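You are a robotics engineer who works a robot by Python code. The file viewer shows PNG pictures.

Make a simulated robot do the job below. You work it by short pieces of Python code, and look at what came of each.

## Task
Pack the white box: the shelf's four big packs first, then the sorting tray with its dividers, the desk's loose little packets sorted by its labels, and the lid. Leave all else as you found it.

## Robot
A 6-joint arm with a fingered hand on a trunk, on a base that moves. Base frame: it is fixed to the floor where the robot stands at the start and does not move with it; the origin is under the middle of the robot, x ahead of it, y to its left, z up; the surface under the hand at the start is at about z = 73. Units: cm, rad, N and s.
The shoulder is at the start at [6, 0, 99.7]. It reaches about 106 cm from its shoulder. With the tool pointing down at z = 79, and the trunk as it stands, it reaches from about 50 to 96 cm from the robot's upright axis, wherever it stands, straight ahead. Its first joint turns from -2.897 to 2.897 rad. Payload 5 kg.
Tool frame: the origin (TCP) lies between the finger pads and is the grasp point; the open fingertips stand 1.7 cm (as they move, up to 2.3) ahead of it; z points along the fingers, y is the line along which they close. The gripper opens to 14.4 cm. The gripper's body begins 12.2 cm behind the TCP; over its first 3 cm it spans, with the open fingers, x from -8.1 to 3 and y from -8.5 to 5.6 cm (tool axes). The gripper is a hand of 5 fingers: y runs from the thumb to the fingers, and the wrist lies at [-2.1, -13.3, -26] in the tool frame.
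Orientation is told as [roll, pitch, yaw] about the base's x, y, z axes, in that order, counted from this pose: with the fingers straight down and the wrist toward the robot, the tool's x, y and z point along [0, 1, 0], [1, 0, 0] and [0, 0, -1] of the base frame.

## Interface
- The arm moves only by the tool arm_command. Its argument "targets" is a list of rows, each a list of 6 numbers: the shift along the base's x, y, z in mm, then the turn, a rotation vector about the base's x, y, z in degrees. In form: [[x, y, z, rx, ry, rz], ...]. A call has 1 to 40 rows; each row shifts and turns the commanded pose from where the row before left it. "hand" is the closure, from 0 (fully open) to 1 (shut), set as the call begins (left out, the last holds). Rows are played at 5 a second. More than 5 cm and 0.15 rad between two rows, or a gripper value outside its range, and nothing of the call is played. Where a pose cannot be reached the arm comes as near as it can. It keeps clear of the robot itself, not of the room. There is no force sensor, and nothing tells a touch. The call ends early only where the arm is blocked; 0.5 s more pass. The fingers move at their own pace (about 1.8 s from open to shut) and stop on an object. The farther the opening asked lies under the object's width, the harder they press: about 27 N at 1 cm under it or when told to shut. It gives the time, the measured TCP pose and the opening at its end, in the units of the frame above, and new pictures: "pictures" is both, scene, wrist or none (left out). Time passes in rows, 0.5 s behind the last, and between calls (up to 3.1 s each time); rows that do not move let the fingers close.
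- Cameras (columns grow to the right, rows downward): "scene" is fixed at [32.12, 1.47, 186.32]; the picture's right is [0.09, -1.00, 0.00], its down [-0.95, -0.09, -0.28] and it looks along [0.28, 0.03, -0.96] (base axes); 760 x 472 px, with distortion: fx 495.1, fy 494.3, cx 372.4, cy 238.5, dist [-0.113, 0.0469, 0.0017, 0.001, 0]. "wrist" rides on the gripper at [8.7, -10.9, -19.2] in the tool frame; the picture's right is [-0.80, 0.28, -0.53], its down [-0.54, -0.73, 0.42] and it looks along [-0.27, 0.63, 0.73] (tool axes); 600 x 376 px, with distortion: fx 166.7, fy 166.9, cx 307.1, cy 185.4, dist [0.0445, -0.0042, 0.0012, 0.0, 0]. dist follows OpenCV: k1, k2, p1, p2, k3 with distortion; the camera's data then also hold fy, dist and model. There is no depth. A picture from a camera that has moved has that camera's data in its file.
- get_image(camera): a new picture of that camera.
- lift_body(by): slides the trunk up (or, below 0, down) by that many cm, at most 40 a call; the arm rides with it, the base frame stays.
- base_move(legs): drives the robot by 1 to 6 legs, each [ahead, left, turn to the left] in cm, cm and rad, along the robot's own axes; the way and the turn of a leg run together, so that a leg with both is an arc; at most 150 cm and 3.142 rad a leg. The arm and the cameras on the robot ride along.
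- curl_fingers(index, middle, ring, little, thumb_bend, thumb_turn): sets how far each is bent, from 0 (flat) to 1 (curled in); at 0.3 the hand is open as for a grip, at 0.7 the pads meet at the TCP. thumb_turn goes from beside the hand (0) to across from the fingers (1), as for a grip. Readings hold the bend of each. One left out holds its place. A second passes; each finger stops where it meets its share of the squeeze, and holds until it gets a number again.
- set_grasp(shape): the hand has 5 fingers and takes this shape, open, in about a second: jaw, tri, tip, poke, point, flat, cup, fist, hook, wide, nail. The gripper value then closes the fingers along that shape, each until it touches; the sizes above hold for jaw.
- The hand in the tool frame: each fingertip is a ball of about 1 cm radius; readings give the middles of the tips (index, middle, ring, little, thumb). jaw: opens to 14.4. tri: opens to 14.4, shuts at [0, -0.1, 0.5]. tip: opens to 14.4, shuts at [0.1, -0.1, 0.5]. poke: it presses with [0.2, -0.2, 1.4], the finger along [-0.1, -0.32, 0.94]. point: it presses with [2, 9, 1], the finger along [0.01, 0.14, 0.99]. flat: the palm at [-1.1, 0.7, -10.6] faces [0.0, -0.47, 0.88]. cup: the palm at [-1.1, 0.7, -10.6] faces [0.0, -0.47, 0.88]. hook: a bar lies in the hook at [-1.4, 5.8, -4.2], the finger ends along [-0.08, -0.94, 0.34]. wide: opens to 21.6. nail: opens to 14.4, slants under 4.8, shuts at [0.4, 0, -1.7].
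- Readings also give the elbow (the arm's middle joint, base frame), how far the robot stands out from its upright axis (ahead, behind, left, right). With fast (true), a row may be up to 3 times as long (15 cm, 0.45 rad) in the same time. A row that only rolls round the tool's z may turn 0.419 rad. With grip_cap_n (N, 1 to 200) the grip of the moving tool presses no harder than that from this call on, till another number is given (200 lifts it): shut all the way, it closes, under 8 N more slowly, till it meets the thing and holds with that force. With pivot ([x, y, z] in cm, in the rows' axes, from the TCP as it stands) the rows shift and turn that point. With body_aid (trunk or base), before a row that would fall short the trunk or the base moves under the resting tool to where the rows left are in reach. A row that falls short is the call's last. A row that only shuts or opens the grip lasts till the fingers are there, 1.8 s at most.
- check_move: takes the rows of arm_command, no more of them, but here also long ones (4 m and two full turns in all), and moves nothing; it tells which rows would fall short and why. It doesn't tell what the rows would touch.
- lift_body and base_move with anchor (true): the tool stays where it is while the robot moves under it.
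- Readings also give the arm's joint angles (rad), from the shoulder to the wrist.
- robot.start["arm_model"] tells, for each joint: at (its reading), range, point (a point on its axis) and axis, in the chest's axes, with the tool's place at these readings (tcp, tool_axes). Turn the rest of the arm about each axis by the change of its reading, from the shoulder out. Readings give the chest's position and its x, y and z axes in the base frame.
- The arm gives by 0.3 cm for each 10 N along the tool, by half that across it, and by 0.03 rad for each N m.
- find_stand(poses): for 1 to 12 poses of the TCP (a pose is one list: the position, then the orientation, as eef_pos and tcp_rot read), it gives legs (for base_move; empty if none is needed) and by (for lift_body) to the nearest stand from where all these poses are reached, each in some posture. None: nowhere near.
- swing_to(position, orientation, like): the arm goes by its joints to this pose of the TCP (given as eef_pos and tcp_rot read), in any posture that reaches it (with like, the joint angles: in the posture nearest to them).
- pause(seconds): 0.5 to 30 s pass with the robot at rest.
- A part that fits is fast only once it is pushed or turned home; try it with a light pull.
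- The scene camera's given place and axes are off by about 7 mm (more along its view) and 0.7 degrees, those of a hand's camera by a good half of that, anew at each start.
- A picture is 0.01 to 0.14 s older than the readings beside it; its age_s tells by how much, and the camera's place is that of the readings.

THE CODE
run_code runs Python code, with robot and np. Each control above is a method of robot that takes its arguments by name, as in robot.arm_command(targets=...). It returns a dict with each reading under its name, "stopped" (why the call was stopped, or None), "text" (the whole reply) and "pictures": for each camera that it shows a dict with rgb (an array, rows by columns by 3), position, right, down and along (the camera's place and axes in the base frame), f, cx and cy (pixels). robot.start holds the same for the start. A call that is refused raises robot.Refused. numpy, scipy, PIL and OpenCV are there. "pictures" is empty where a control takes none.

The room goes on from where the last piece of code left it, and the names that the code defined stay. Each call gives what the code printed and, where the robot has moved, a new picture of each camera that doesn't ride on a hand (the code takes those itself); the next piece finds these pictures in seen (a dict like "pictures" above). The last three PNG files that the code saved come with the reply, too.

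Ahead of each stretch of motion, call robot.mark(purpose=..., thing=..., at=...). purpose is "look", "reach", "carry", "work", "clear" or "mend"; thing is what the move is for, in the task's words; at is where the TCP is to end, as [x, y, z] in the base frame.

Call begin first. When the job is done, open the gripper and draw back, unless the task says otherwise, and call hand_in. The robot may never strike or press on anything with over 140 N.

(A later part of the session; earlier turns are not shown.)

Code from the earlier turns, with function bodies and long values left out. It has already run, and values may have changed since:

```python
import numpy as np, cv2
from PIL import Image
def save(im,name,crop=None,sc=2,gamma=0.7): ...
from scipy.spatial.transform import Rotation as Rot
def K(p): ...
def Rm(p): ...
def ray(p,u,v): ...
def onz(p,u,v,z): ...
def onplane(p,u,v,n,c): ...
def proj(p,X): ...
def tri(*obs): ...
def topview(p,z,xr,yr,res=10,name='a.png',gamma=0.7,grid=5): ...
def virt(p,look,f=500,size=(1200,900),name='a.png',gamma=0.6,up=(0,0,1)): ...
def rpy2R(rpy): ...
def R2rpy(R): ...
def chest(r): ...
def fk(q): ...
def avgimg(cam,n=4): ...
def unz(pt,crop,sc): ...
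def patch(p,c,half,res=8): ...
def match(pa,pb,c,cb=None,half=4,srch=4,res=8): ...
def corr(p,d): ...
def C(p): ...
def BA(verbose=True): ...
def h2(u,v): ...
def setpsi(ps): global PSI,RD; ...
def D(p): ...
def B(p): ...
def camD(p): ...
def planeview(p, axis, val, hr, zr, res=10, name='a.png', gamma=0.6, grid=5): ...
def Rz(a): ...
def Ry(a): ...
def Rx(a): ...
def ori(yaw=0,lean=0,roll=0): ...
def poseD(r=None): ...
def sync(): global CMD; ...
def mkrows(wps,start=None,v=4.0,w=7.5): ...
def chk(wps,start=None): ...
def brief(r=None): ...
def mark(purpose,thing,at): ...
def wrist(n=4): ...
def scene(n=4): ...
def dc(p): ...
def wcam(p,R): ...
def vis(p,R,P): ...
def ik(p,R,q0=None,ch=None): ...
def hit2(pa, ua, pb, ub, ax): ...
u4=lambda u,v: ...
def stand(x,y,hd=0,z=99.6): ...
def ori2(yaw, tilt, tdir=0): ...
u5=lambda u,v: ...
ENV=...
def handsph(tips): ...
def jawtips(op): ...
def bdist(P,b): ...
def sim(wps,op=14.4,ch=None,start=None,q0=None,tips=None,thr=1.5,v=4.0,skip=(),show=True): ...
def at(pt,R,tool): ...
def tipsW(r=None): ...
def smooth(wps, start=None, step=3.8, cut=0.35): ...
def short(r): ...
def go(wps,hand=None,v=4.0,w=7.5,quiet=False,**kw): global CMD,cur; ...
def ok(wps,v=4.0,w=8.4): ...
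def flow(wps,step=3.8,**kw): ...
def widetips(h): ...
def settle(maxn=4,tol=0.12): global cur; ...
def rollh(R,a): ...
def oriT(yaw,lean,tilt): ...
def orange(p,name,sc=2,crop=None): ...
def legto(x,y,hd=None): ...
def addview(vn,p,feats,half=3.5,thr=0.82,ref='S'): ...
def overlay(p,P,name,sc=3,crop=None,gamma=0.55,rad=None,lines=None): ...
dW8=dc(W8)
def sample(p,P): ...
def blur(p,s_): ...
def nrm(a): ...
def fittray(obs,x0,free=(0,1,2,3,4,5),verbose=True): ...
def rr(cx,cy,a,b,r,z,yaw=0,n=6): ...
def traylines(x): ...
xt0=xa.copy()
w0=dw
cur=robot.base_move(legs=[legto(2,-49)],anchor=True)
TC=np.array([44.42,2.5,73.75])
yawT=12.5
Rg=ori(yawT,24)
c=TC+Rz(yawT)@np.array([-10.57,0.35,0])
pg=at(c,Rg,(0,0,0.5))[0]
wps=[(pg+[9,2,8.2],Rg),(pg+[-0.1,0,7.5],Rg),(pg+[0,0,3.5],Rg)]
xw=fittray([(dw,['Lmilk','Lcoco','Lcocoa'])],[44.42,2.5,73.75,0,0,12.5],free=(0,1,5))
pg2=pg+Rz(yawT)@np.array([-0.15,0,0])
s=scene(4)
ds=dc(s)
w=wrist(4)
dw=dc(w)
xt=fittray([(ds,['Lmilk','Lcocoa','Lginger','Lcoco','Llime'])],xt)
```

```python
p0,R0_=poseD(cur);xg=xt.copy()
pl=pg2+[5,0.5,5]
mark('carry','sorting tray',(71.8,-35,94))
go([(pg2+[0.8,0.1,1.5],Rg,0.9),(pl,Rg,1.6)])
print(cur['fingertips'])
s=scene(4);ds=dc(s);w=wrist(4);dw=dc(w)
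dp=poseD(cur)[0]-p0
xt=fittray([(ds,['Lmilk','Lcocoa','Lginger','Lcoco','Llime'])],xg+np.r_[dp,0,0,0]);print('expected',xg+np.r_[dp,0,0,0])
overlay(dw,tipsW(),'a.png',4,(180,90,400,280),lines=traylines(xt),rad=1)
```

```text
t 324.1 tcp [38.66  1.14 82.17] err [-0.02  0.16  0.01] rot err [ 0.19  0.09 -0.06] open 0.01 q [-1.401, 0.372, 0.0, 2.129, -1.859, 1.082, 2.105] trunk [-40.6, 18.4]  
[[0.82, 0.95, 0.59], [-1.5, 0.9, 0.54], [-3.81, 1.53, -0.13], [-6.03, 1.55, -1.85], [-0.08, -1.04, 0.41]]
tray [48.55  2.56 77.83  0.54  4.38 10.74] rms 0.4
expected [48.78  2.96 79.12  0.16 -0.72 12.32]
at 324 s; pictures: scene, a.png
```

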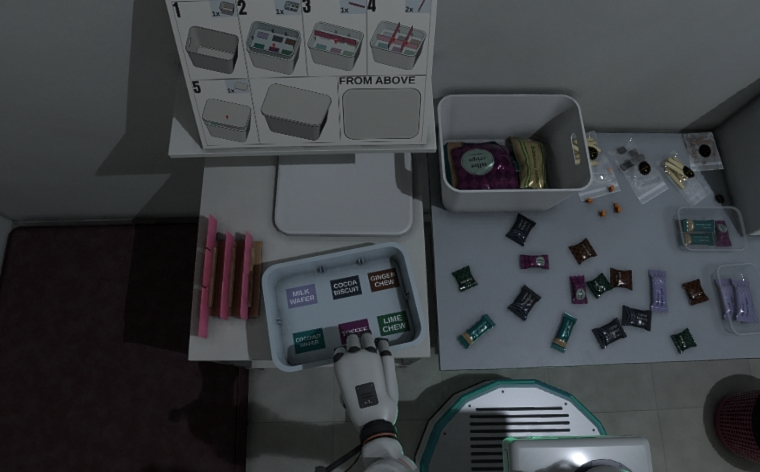

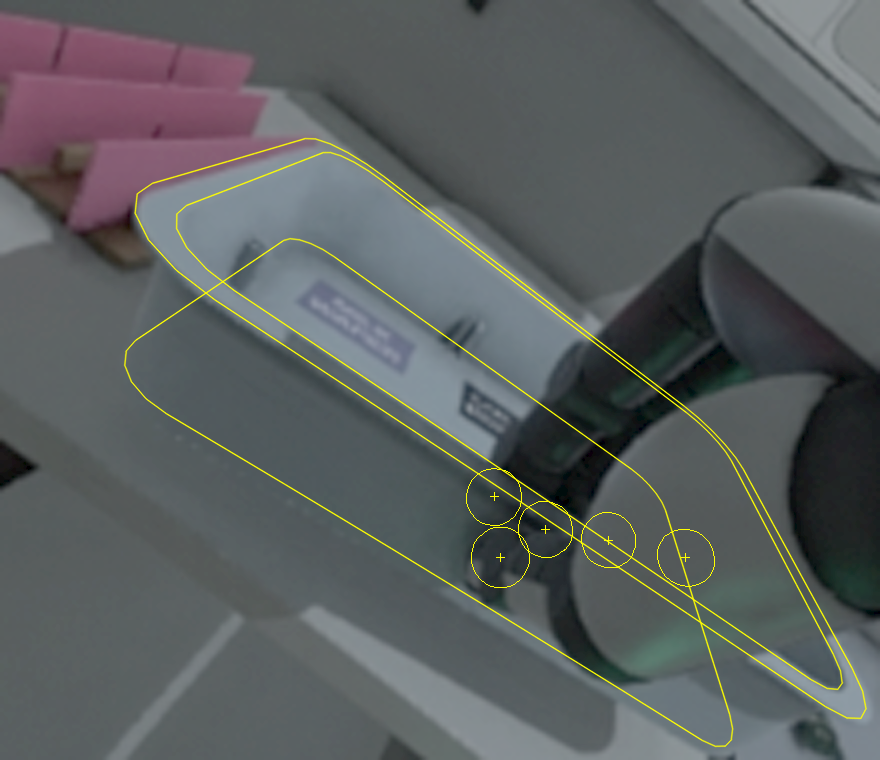

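```python
def setrel(x):
    global RELp,RELR
    p,R=poseD(cur);Rt=Rot.from_rotvec(x[3:],degrees=True).as_matrix();RELp=R.T@(x[:3]-p);RELR=R.T@Rt
def handfor(c,yaw=0,pitch=0,roll=0):
    Rt=Rz(yaw)@Ry(pitch)@Rx(roll);R=Rt@RELR.T;return (np.array(c,float)-R@RELp,R)
def traynow():
    p,R=poseD(cur);return np.r_[p+R@RELp,Rot.from_matrix(R@RELR).as_rotvec(degrees=True)]
setrel(xt)
wps=[handfor((53,-3,90),6),handfor((59,-16,94.3),2),handfor((65.5,-29.5,94.3),0),handfor((73,-34.5,94.3),0),handfor((81.5,-35.15,94.3),0.3)]
sim(wps,tips=widetips(0.99))
print(ok(smooth(wps,None,2.8)))
print(ENV['wshelf'])
virt(dw,(85,-8,98),600,(900,700),'a.png')
```

```text
0 [42.72 -3.57 93.57] err 0.0 dq 0.07 min|q6| 1.11 [-1.34  0.13  0.    2.16 -1.79  1.18  1.83] {}
1 [ 48.71 -15.85  97.87] err 0.0 dq 0.07 min|q6| 1.02 [-1.09 -0.15  0.    2.34 -1.77  1.02  1.75] {}
2 [ 55.22 -28.99  97.87] err 0.0 dq 0.12 min|q6| 0.66 [-0.68 -0.31  0.    2.48 -1.87  0.66  1.84] {}
3 [ 62.72 -33.99  97.87] err 0.0 dq 0.10 min|q6| 0.42 [-0.42 -0.19  0.    2.38 -2.11  0.42  2.07] {}
4 [ 71.22 -34.69  97.87] err 0.0 dq 0.08 min|q6| 0.33 [-0.32  0.03  0.    2.16 -2.26  0.33  2.2 ] {}
True
(74.8, 96, -16.1, 36, 102, 103.2)
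at 324 s; pictures: scene, a.png
```

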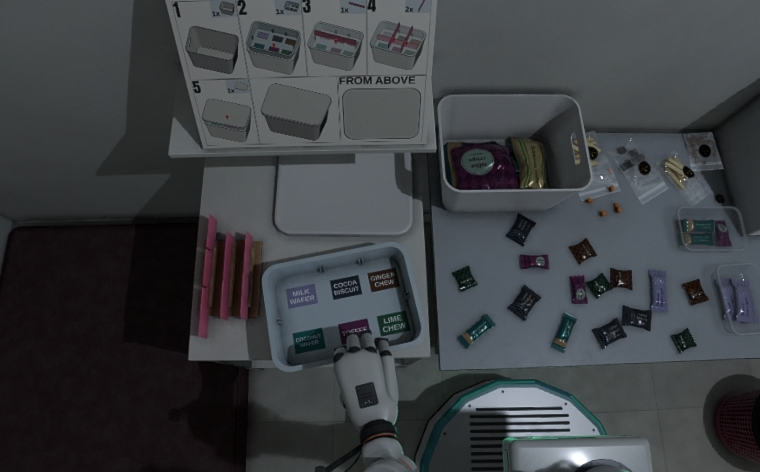

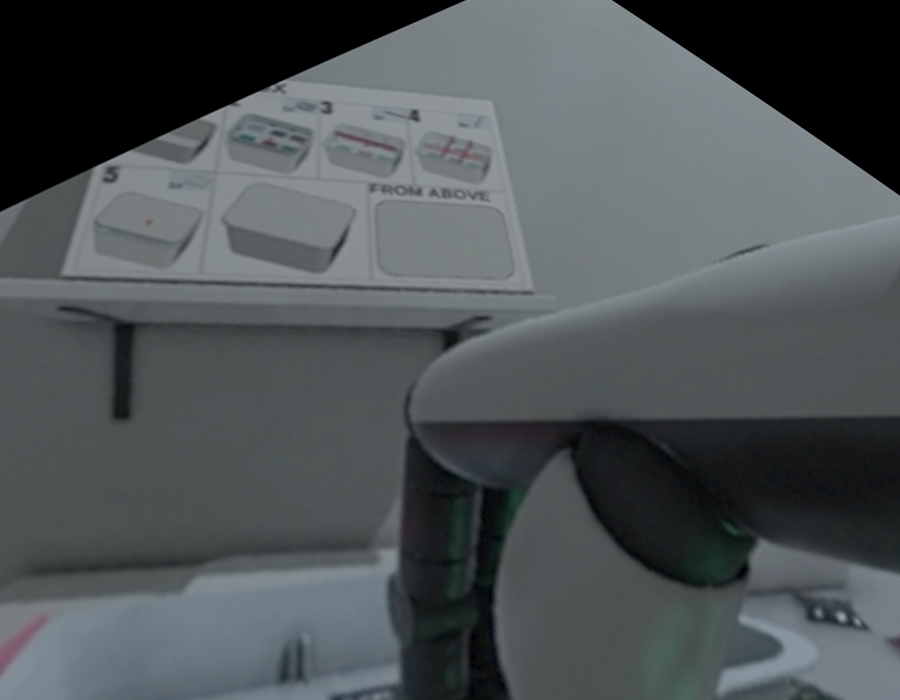

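```python
flow([handfor((53,-3,90),6),handfor((57.5,-14,94.3),2)],step=2.8)
s=scene(4);ds=dc(s)
pred=traynow();xt=fittray([(ds,['Lmilk','Lcocoa','Lginger','Lcoco','Llime'])],pred);print('pred',pred,cur['fingertips'])
u=proj(ds,xt[:3]).ravel().astype(int)
overlay(ds,tipsW(),'b.png',4,(u[0]-130,u[1]-100,u[0]+130,u[1]+100),lines=traylines(xt))
w=wrist(4);dw=dc(w)
overlay(dw,tipsW(),'a.png',4,(180,90,400,280),lines=traylines(xt),rad=1)
```

```text
t 326.6 tcp [ 46.93 -13.83  97.85] err [-0.28  0.02 -0.02] rot err [ 0.33 -0.23  0.07] open 0.01 q [-1.166, -0.117, 0.0, 2.313, -1.761, 1.1, 1.744] trunk [-40.6, 18.4]  
tray [ 57.29 -13.54  94.36   0.52   1.93   3.89] rms 0.45
pred [ 57.23 -13.95  94.32   0.32  -0.23   2.07] [[0.92, 0.88, 0.66], [-1.54, 1.07, 0.61], [-3.81, 1.37, -0.12], [-6.02, 1.75, -1.76], [-0.08, -1.04, 0.41]]
at 327 s; pictures: scene, b.png, a.png
```

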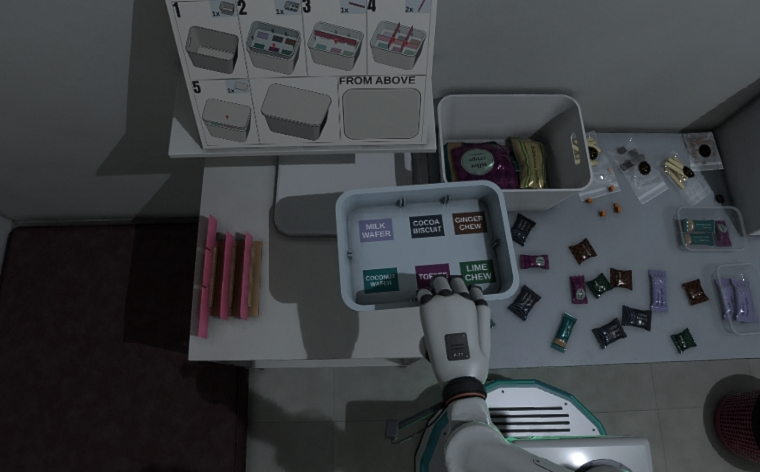

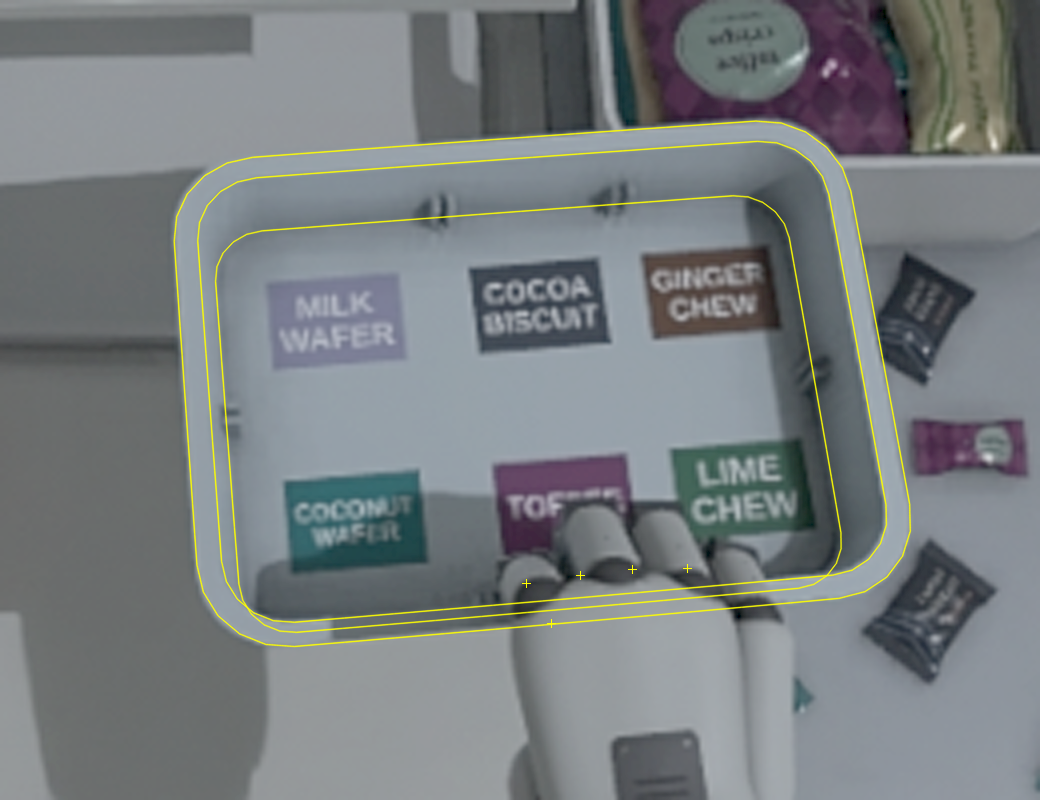

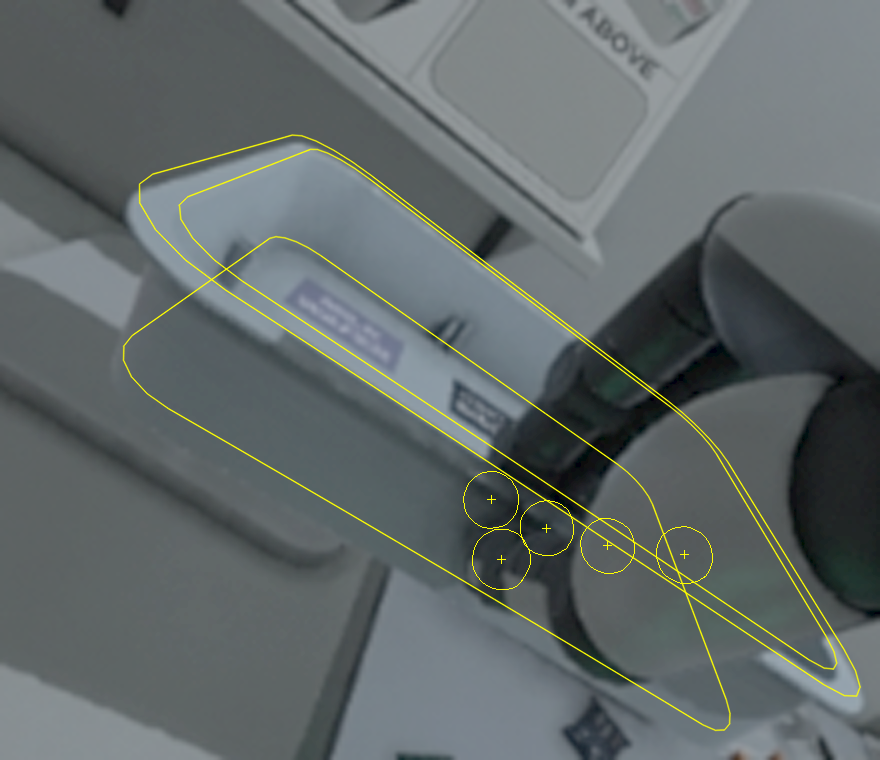

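```python
xt=fittray([(ds,['Lmilk','Lcocoa','Lginger','Lcoco','Llime']),(dw,['Lmilk'])],xt);setrel(xt)
flow([handfor((65.5,-29.5,94.3),0),handfor((73,-34.5,94.3),0),handfor((82.0,-35.15,93.8),0.3)],step=2.8)
s=scene(4);ds=dc(s);w=wrist(4);dw=dc(w)
pred=traynow();xt=fittray([(ds,['Lmilk','Lcocoa','Lginger','Lcoco','Llime']),(dw,['Lmilk'])],pred);print('pred',pred,cur['fingertips'])
BOXL=[rr(82.55,-35.15,23.8,32.6,4,91.6,0.3)]
u=proj(ds,xt[:3]).ravel().astype(int)
overlay(ds,tipsW(),'b.png',4,(u[0]-130,u[1]-100,u[0]+130,u[1]+100),lines=traylines(xt))
overlay(dw,tipsW(),'a.png',4,(170,90,420,300),lines=traylines(xt)+BOXL,rad=1)
```

```text
tray [ 57.44 -13.61  93.82  -0.24   1.19   3.71] rms 0.48
t 330.2 tcp [ 71.21 -34.62  97.6 ] err [-0.2   0.14 -0.01] rot err [-0.24  0.05  0.17] open 0.01 q [-0.344, 0.033, 0.0, 2.173, -2.293, 0.408, 2.234] trunk [-40.6, 18.4]  
tray [ 81.76 -34.89  93.38   1.22   0.45   0.58] rms 0.67
pred [ 81.79 -34.99  93.78  -0.24   0.05   0.47] [[0.99, 0.77, 0.67], [-1.65, 1.02, 0.68], [-3.85, 1.26, -0.1], [-5.95, 1.27, -1.78], [-0.03, -1.01, 0.24]]
at 330 s; pictures: scene, b.png, a.png
```

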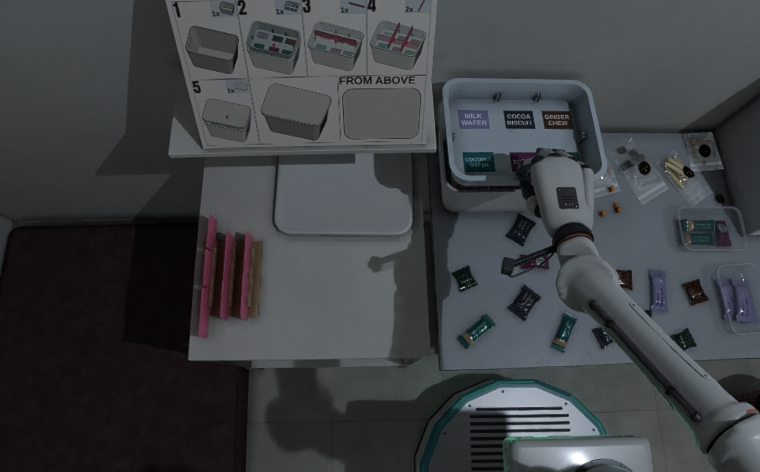

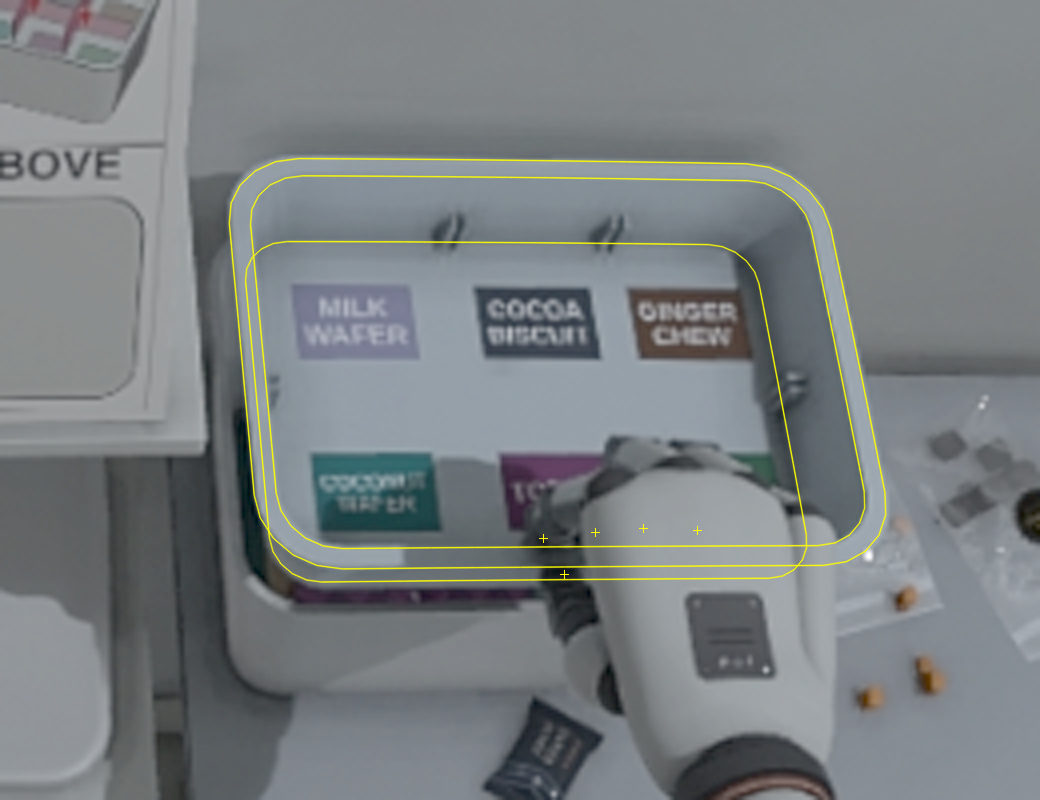

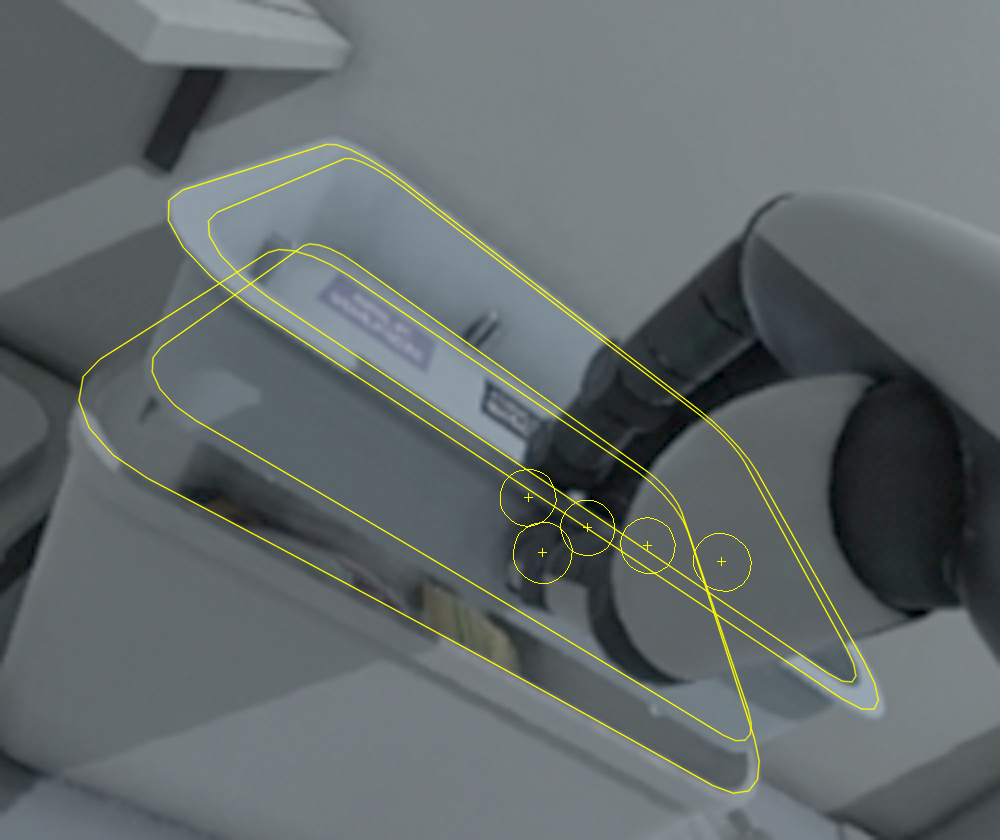

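```python
x_=(xt+pred)/2;x_[5]=xt[5];x_[3]=0.8;setrel(x_)
th=np.array(cur['fingertips'][4])
for pitch in np.arange(3,10,0.25):
    Rt=Rz(0.3)@Ry(pitch);c=np.array([93.95,-35.1,91.8])-Rt@np.array([11.4,0,5.1]);hp=handfor(c,0.3,pitch)
    tb=hp[0]+hp[1]@th
    if tb[2]-1>=91.85: break
print(pitch,c,tb)
flow([handfor((82.45,-35.15,92.3),0.3,1.0),handfor(c+[0,0,1.2],0.3,pitch-1.5),hp],step=0.9)
s=scene(4);ds=dc(s);w=wrist(4);dw=dc(w)
pred=traynow();xt=fittray([(ds,['Lmilk','Lcocoa','Lginger','Lcoco']),(dw,['Lmilk'])],pred);print('pred',pred,cur['fingertips'])
u=proj(ds,xt[:3]).ravel().astype(int)
overlay(ds,tipsW(),'b.png',4,(u[0]-130,u[1]-100,u[0]+130,u[1]+100),lines=BOXL)
overlay(dw,tipsW(),'a.png',4,(170,90,420,300),lines=traylines(xt)[:1]+BOXL,rad=1)
```

```text
7.5 [ 81.98 -35.16  88.23] [ 71.16 -34.78  92.94]
t 331.6 tcp [ 71.91 -34.4   93.5 ] err [-0.1   0.33 -0.05] rot err [-0.08 -0.16  0.23] open 0.01 q [-0.332, 0.122, 0.0, 2.1, -2.005, 0.326, 1.984] trunk [-40.6, 18.4]  
tray [ 81.9  -34.73  88.15   2.47   6.42   0.52] rms 0.46
pred [ 81.9  -34.8   88.21  -0.12   7.35   0.52] [[0.94, 0.8, 0.65], [-1.44, 0.89, 0.64], [-3.98, 1.32, -0.15], [-6.03, 1.13, -1.74], [-0.03, -1.01, 0.24]]
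at 332 s; pictures: scene, b.png, a.png
```

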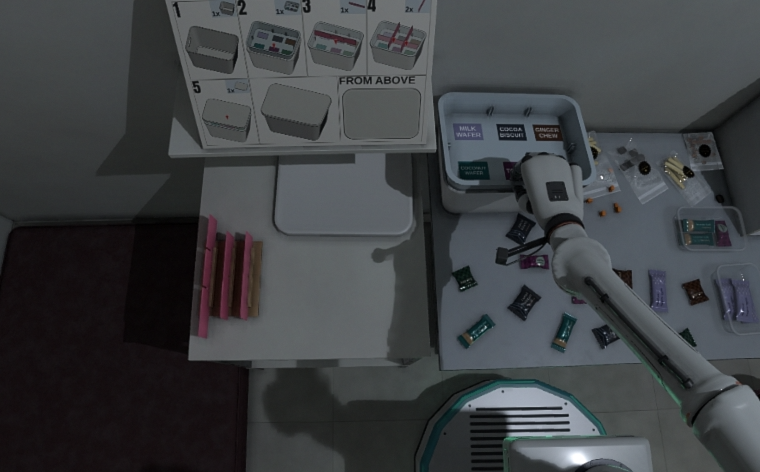

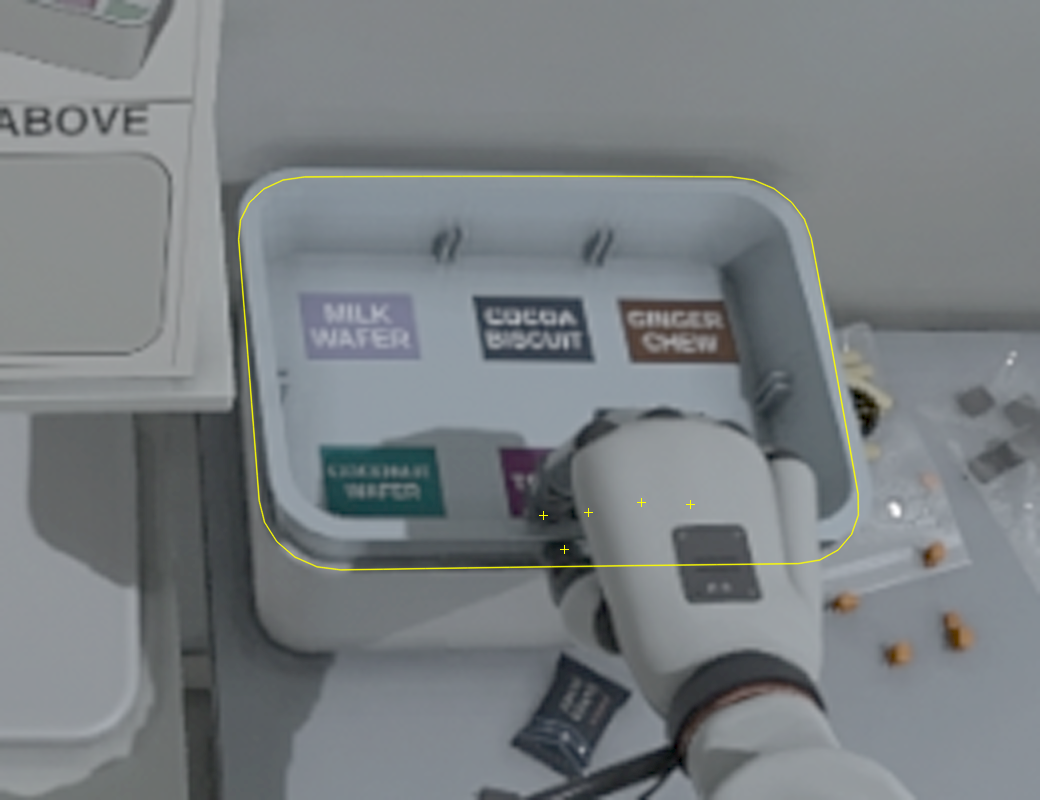

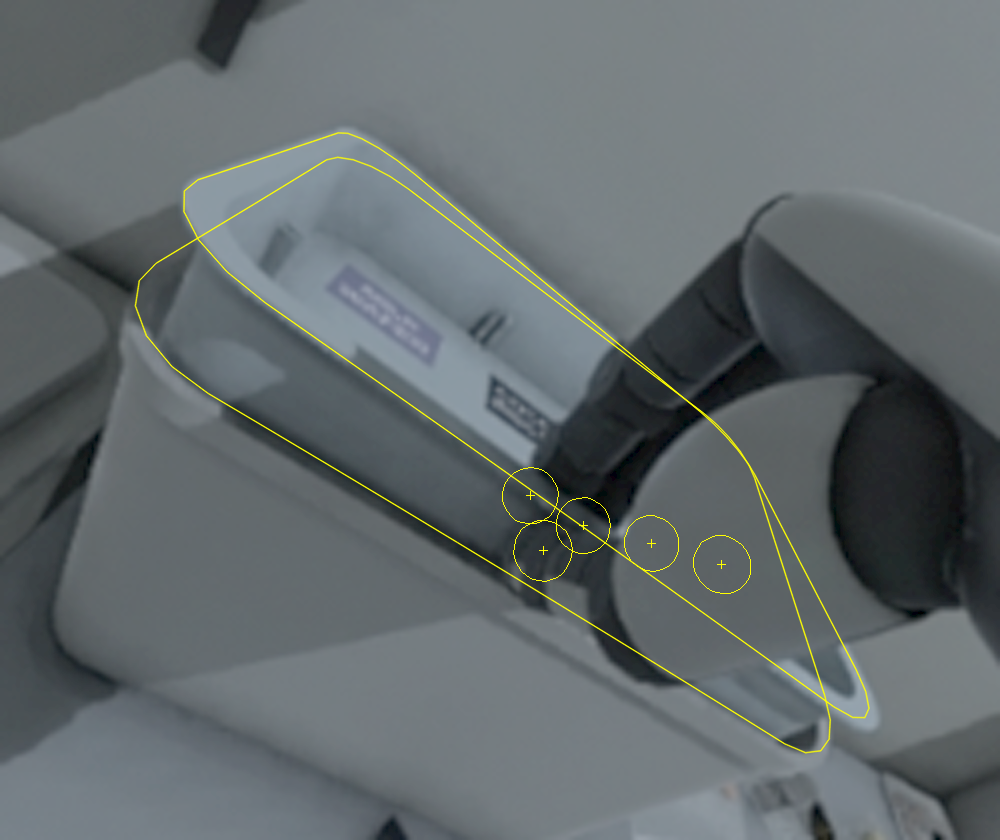

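```python
p,R=CMD
mark('clear','sorting tray',p+[-8,6,10])
go([(p+[0,0,0.3],R,0.15)],hand=0.72,quiet=True)
print(cur['fingertips'])
s=scene(2);ds=dc(s)
xt=fittray([(ds,['Lmilk','Lcocoa','Lginger','Lcoco'])],[82.55,-35.15,86.5,0,0,0.3])
w=wrist(3);dw=dc(w)
overlay(dw,tipsW(),'a.png',4,(170,90,420,300),lines=traylines(xt)[:1],rad=1)
```

```text
[[0.82, 4.03, 0.59], [-1.5, 4.05, 0.62], [-3.93, 4.31, -0.04], [-6.05, 4.28, -1.66], [-0.01, -4.24, 0.38]]
tray [ 82.51 -34.97  86.31  -0.21   0.32   0.34] rms 0.37
at 333 s; pictures: scene, a.png
```

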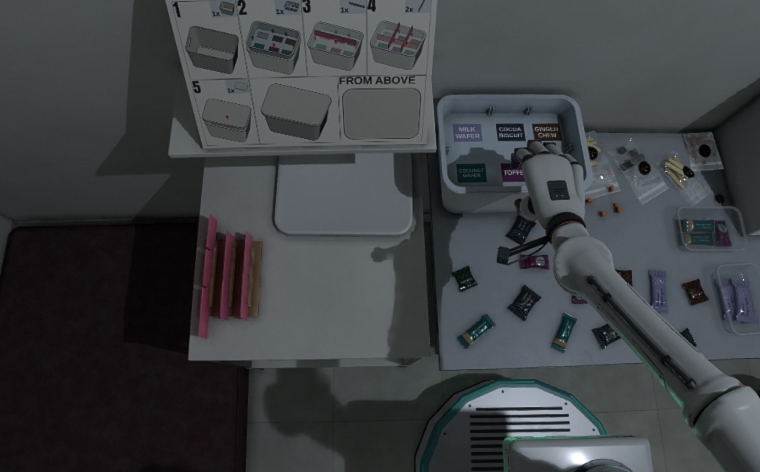

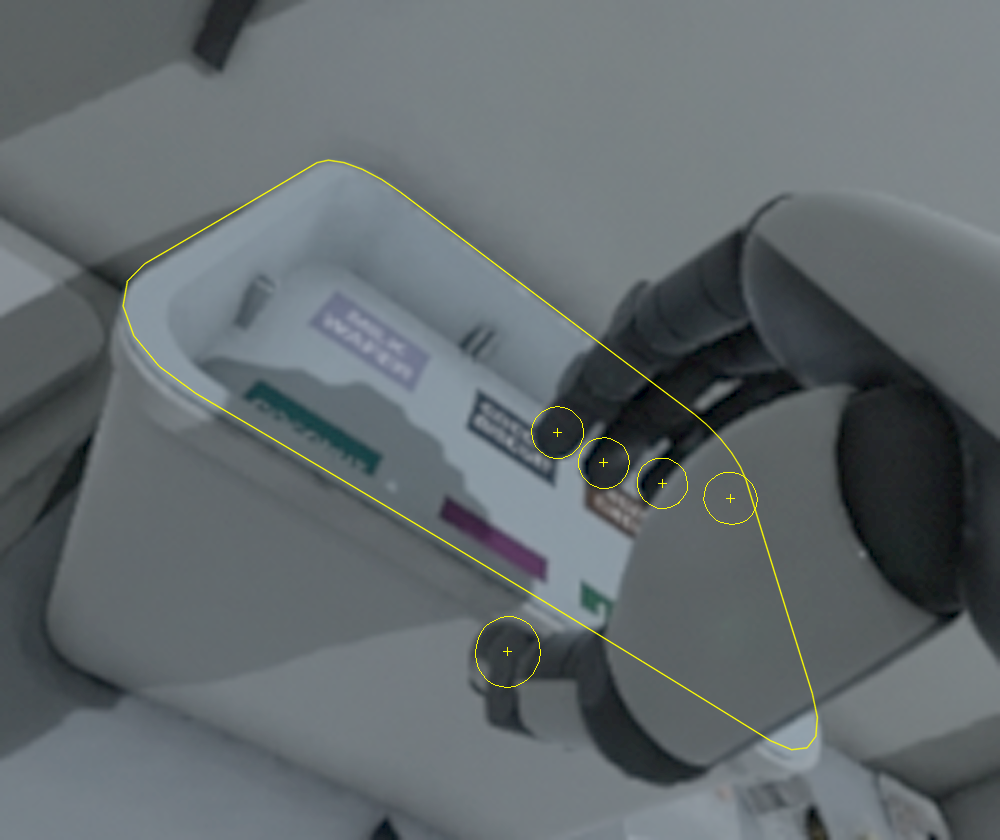

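```python
s=scene(12);S3=s;dS3=dc(s)
save(s['rgb'],'a.png',(180,200,280,350),8,0.6)
save(dW8['rgb'],'b.png',(0,0,330,260),4,0.6)
save(w0['rgb'],'c.png',(0,0,270,180),5,0.6)
print(dW8['position'],w0['position'])
```

```text
[ 42.09  10.2  114.12] [40.84 10.75 94.33]
at 333 s; pictures: a.png, b.png, c.png
```

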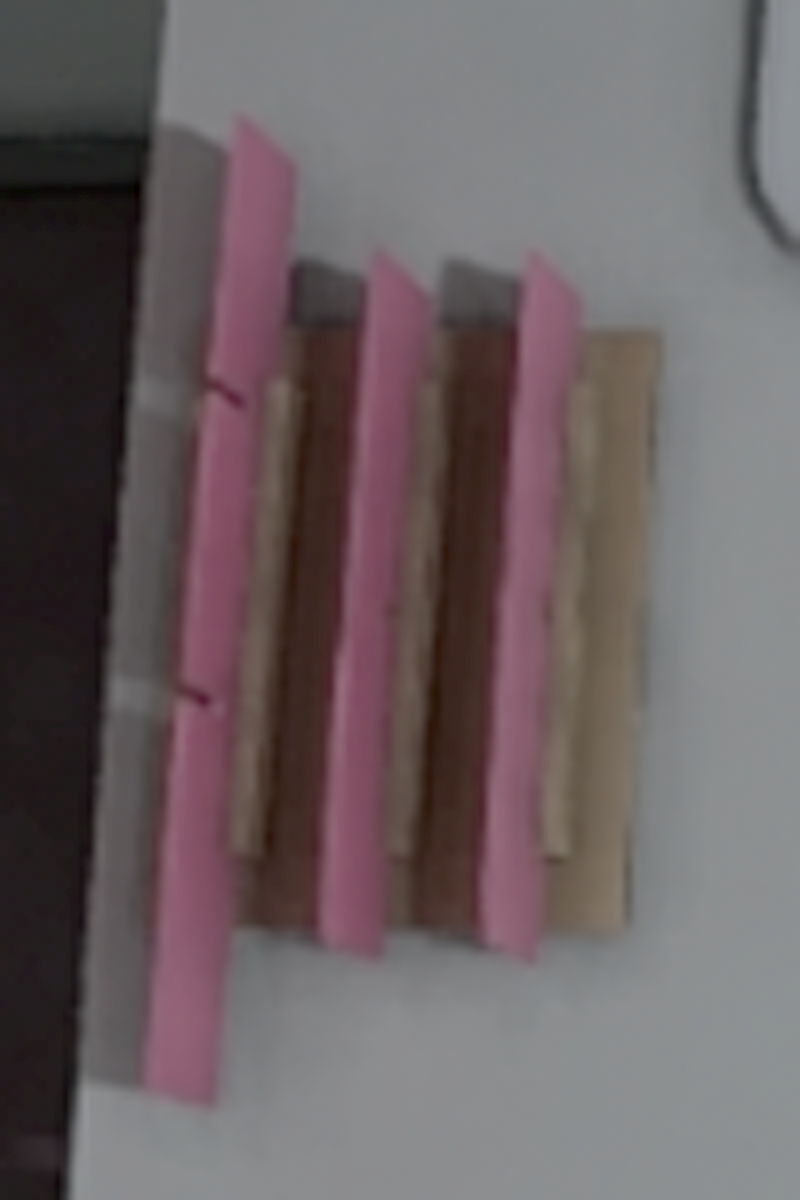

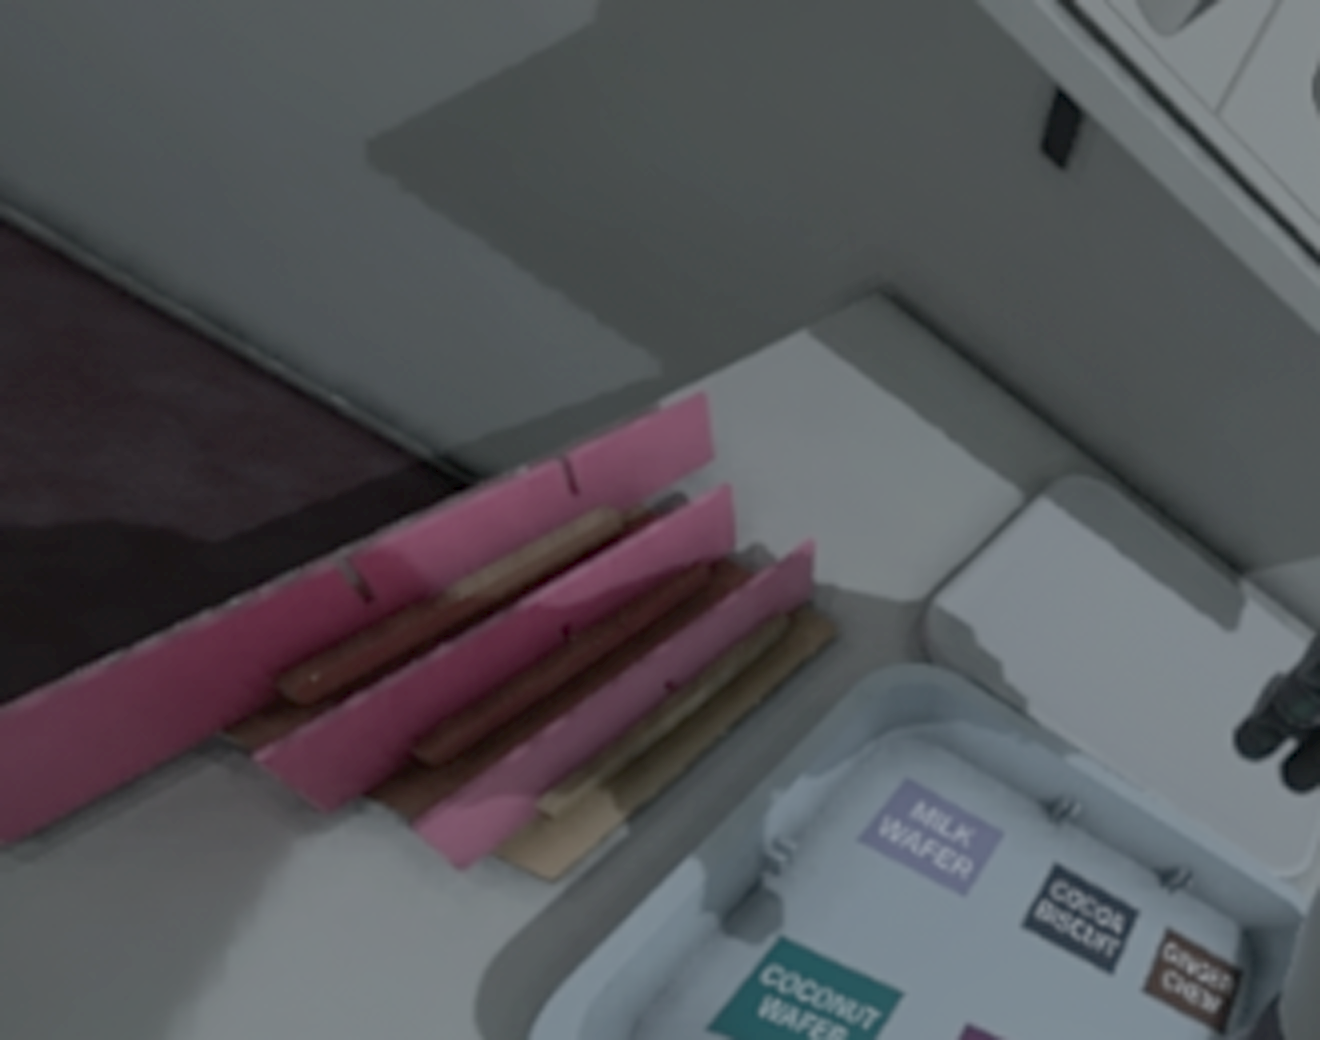

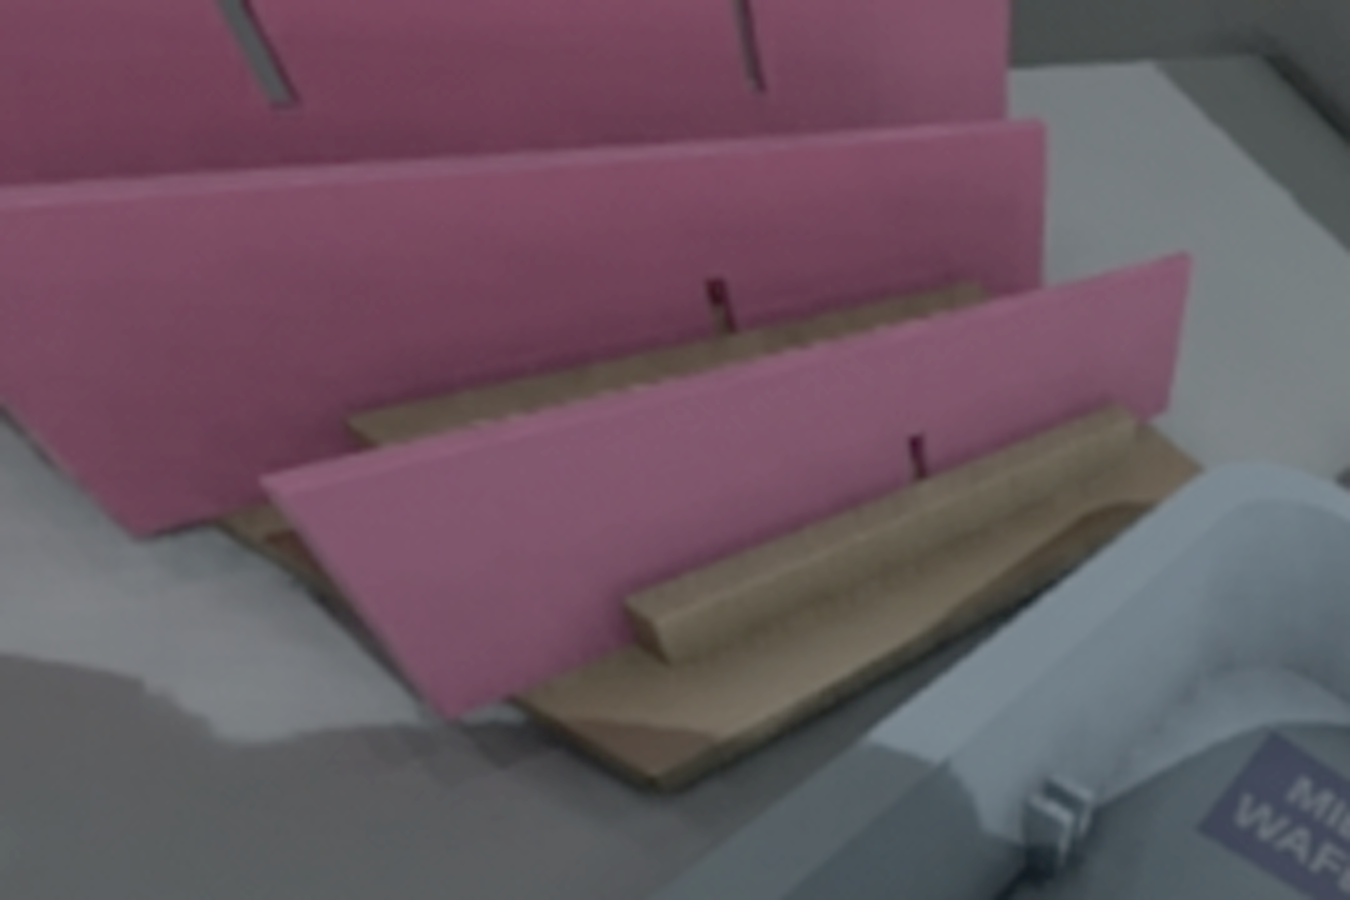

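```python
def px(p,crop,sc): return (crop[0]+(p[0]+.5)/sc-.5,crop[1]+(p[1]+.5)/sc-.5)
Sx=lambda *p:(dS3,*px(p,(180,200),8));Wx=lambda *p:(dW8,*px(p,(0,0),4));Vx=lambda *p:(w0,*px(p,(0,0),5))
DV={'L far top':[Sx(238,115),Wx(706,393)],'L far bot':[Sx(298,168),Wx(714,457)],
'L slotF top':[Sx(203,383),Wx(565,456)],'L slotF bot':[Sx(243,402),Wx(577,493),Vx(756,92)],'L slotN top':[Sx(172,686),Wx(346,563)],'L slotN bot':[Sx(211,701),Wx(369,602),Vx(285,106)],
'M far top':[Sx(377,245),Wx(730,484),Vx(1043,121)],'M far bot':[Sx(434,298),Wx(735,547)],'M near top':[Sx(318,942),Wx(256,757)],'M near bot':[Sx(383,962),Wx(328,811),Vx(140,538)],
'R far top':[Sx(531,248),Wx(814,539),Vx(1189,254)],'R far bot':[Sx(584,300),Wx(812,599),Vx(1168,410)],'R near top':[Sx(478,940),Wx(414,824),Vx(263,481)],'R near bot':[Sx(535,964),Wx(464,868),Vx(450,719)],
'M slot':[Wx(567,627),Vx(715,281)],'R slot':[Wx(671,683),Vx(916,436)]}
for k,o in DV.items(): print(k,tri(*o))
print(onz(*Sx(142,1090),79.2),onz(*Sx(216,1107),74.0))
```

```text
L far top (array([71.24, 33.76, 79.1 ]), [0.05, 0.05])
L far bot (array([70.95, 33.22, 74.98]), [0.01, 0.01])
L slotF top (array([63.22, 34.17, 78.96]), [0.12, 0.12])
L slotF bot (array([63.34, 33.91, 76.38]), [0.07, 0.15, 0.13])
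L slotN top (array([54.63, 34.91, 77.66]), [0.05, 0.05])
L slotN bot (array([54.38, 34.23, 76.14]), [0.07, 0.16, 0.11])
M far top (array([67.27, 29.42, 78.8 ]), [0.09, 0.08, 0.17])
M far bot (array([67.06, 29.12, 73.97]), [0.05, 0.05])
M near top (array([47.18, 29.96, 78.67]), [0.04, 0.04])
M near bot (array([47.25, 29.62, 73.65]), [0.09, 0.16, 0.08])
R far top (array([67.08, 24.83, 78.91]), [0.15, 0.05, 0.2])
R far bot (array([66.8 , 24.33, 74.24]), [0.13, 0.17, 0.19])
R near top (array([47.24, 25.57, 78.39]), [0.05, 0.02, 0.03])
R near bot (array([47.24, 25.21, 73.33]), [0.07, 0.08, 0.06])
M slot (array([57.12, 29.18, 76.49]), [0.09, 0.09])
R slot (array([57.12, 24.68, 76.43]), [0.07, 0.07])
[43.08 34.44 79.2 ] [43.1  34.04 74.  ]
at 333 s; pictures: none, as the robot has not moved
```

```python
def crop(im,c,r,sc,g=0.55):
    o=cv2.resize(im[c[1]-r:c[1]+r,c[0]-r:c[0]+r],None,fx=sc,fy=sc,interpolation=cv2.INTER_LANCZOS4).astype(float)
    lo,hi=np.percentile(o,[0.5,99.5]);return np.clip((o-lo)/(hi-lo),0,1).__pow__(0.9).__mul__(255).astype(np.uint8)
a=np.hstack([crop(w0['rgb'],(212,164),18,12),crop(w0['rgb'],(262,296),18,12),crop(w0['rgb'],(337,327),18,12)])
b=np.hstack([crop(dW8['rgb'],(194,213),18,12),crop(dW8['rgb'],(266,203),18,12),crop(dW8['rgb'],(294,220),18,12)])
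Image.fromarray(np.vstack([a,b])).save('a.png')
topview(dS3,88.5,(68,97),(-54,-16),30,'b.png',0.8,grid=0)
```

```text
at 333 s; pictures: a.png, b.png
```

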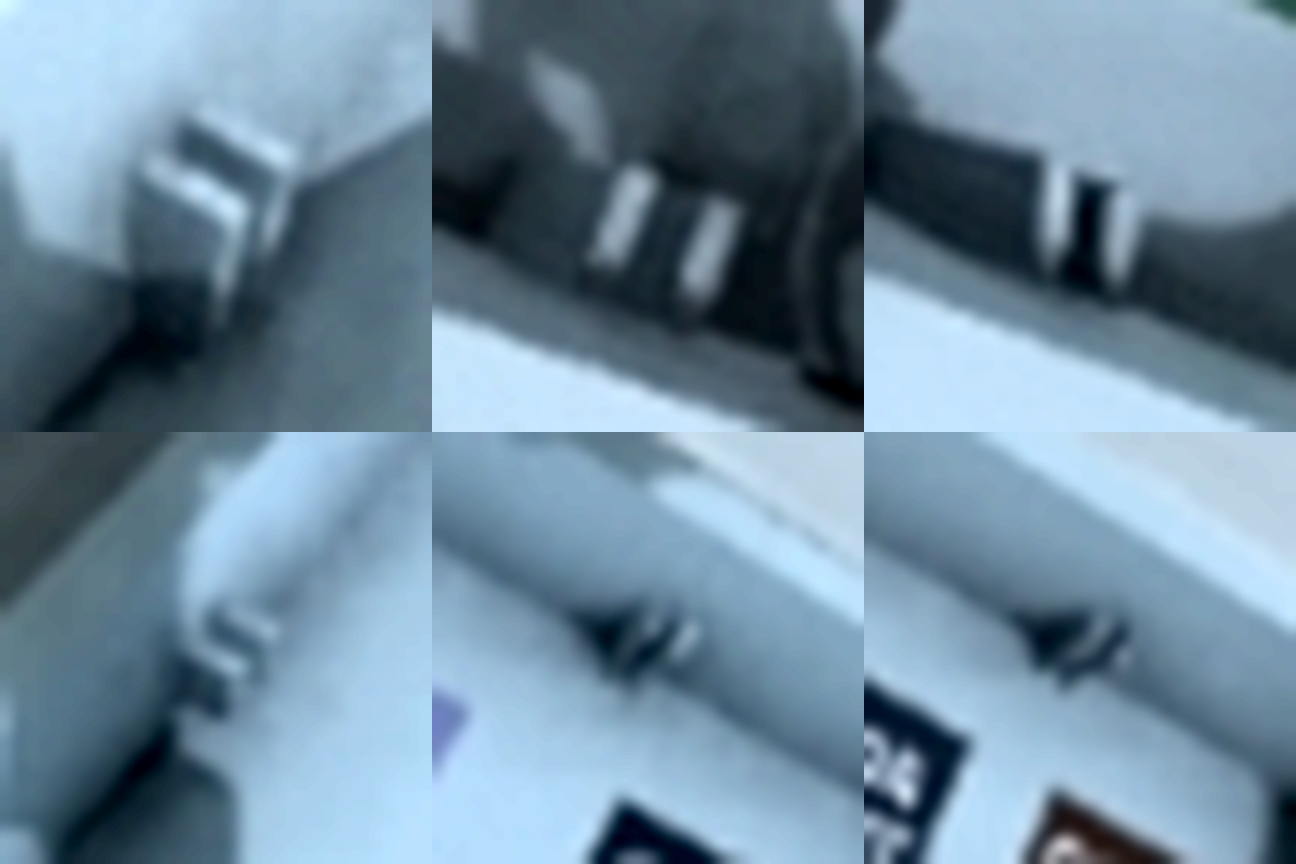

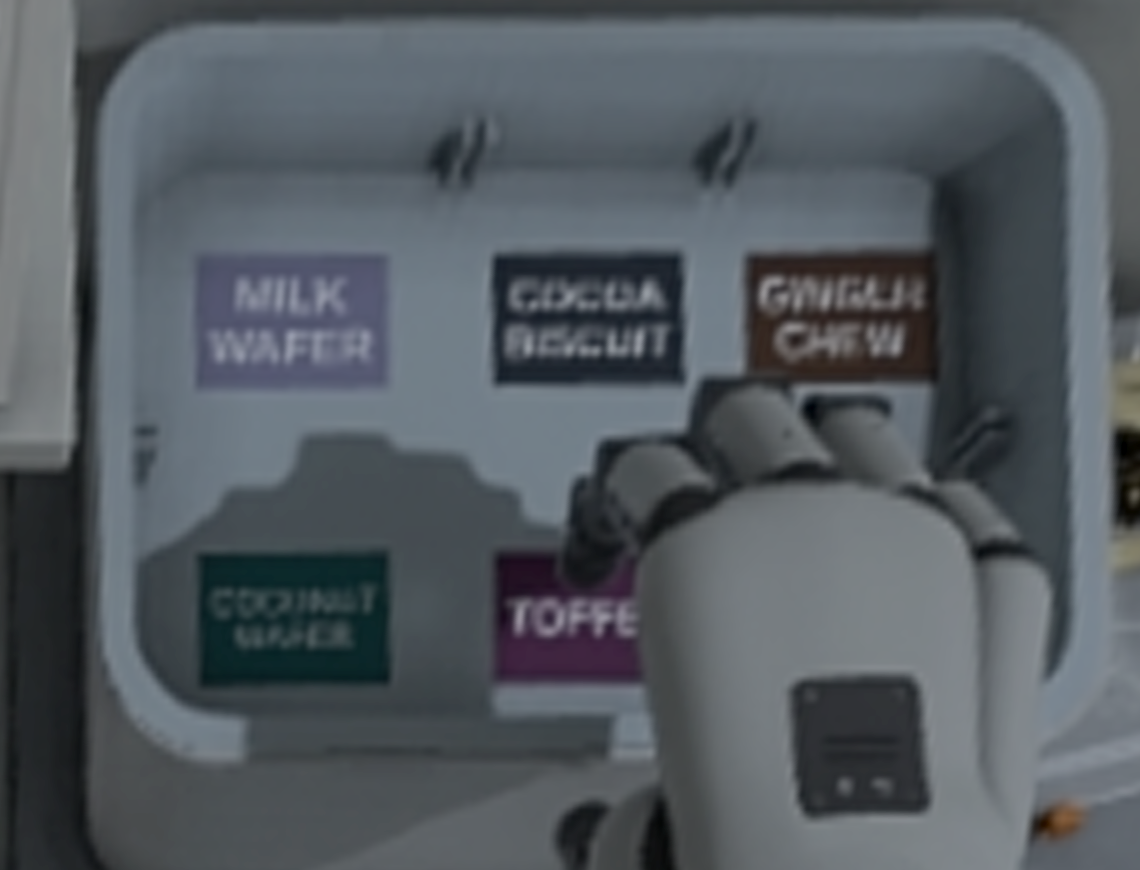

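```python
Rt0=Rot.from_rotvec(xt0[3:],degrees=True).as_matrix();T0=lambda X:(np.array(X)-xt0[:3])@Rt0
P1=lambda *p:px(p,(212-18,164-18),12);P2=lambda *p:px((p[0]-432,p[1]),(262-18,296-18),12);P3=lambda *p:px((p[0]-864,p[1]),(337-18,327-18),12)
print('bottom',T0(onz(w0,*P1(208,350),73.75)),T0(onz(w0,*P1(140,325),73.75)))
for h in(1.6,2.0,2.4):
    print(h);z=73.75+h
    for nm_,pts in [('left',[P1(150,165),P1(240,210),P1(200,118),P1(290,165)]),('near1',[P2(640,172),P2(605,260),P2(725,205),P2(695,295)]),('near2',[P3(1058,160),P3(1055,270),P3(1122,195),P3(1122,280)])]:
        print(nm_,[T0(onz(w0,*p,z))[:2].round(2).tolist() for p in pts])
```

```text
bottom [-0.42 13.77  0.03] [-0.54 14.37  0.03]
1.6
left [[0.15, 14.86], [0.21, 14.03], [0.88, 14.85], [0.93, 13.99]]
near1 [[-9.53, 3.02], [-10.13, 3.03], [-9.53, 2.23], [-10.13, 2.21]]
near2 [[-9.52, -6.37], [-10.27, -6.48], [-9.58, -7.16], [-10.15, -7.26]]
2.0
left [[-0.09, 14.75], [-0.03, 13.94], [0.62, 14.73], [0.68, 13.89]]
near1 [[-9.56, 3.16], [-10.15, 3.16], [-9.56, 2.38], [-10.15, 2.37]]
near2 [[-9.56, -6.04], [-10.28, -6.15], [-9.61, -6.81], [-10.17, -6.91]]
2.4
left [[-0.32, 14.63], [-0.26, 13.84], [0.37, 14.61], [0.42, 13.79]]
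near1 [[-9.59, 3.29], [-10.17, 3.3], [-9.59, 2.53], [-10.17, 2.52]]
near2 [[-9.59, -5.7], [-10.3, -5.81], [-9.64, -6.47], [-10.19, -6.56]]
at 333 s; pictures: none, as the robot has not moved
```

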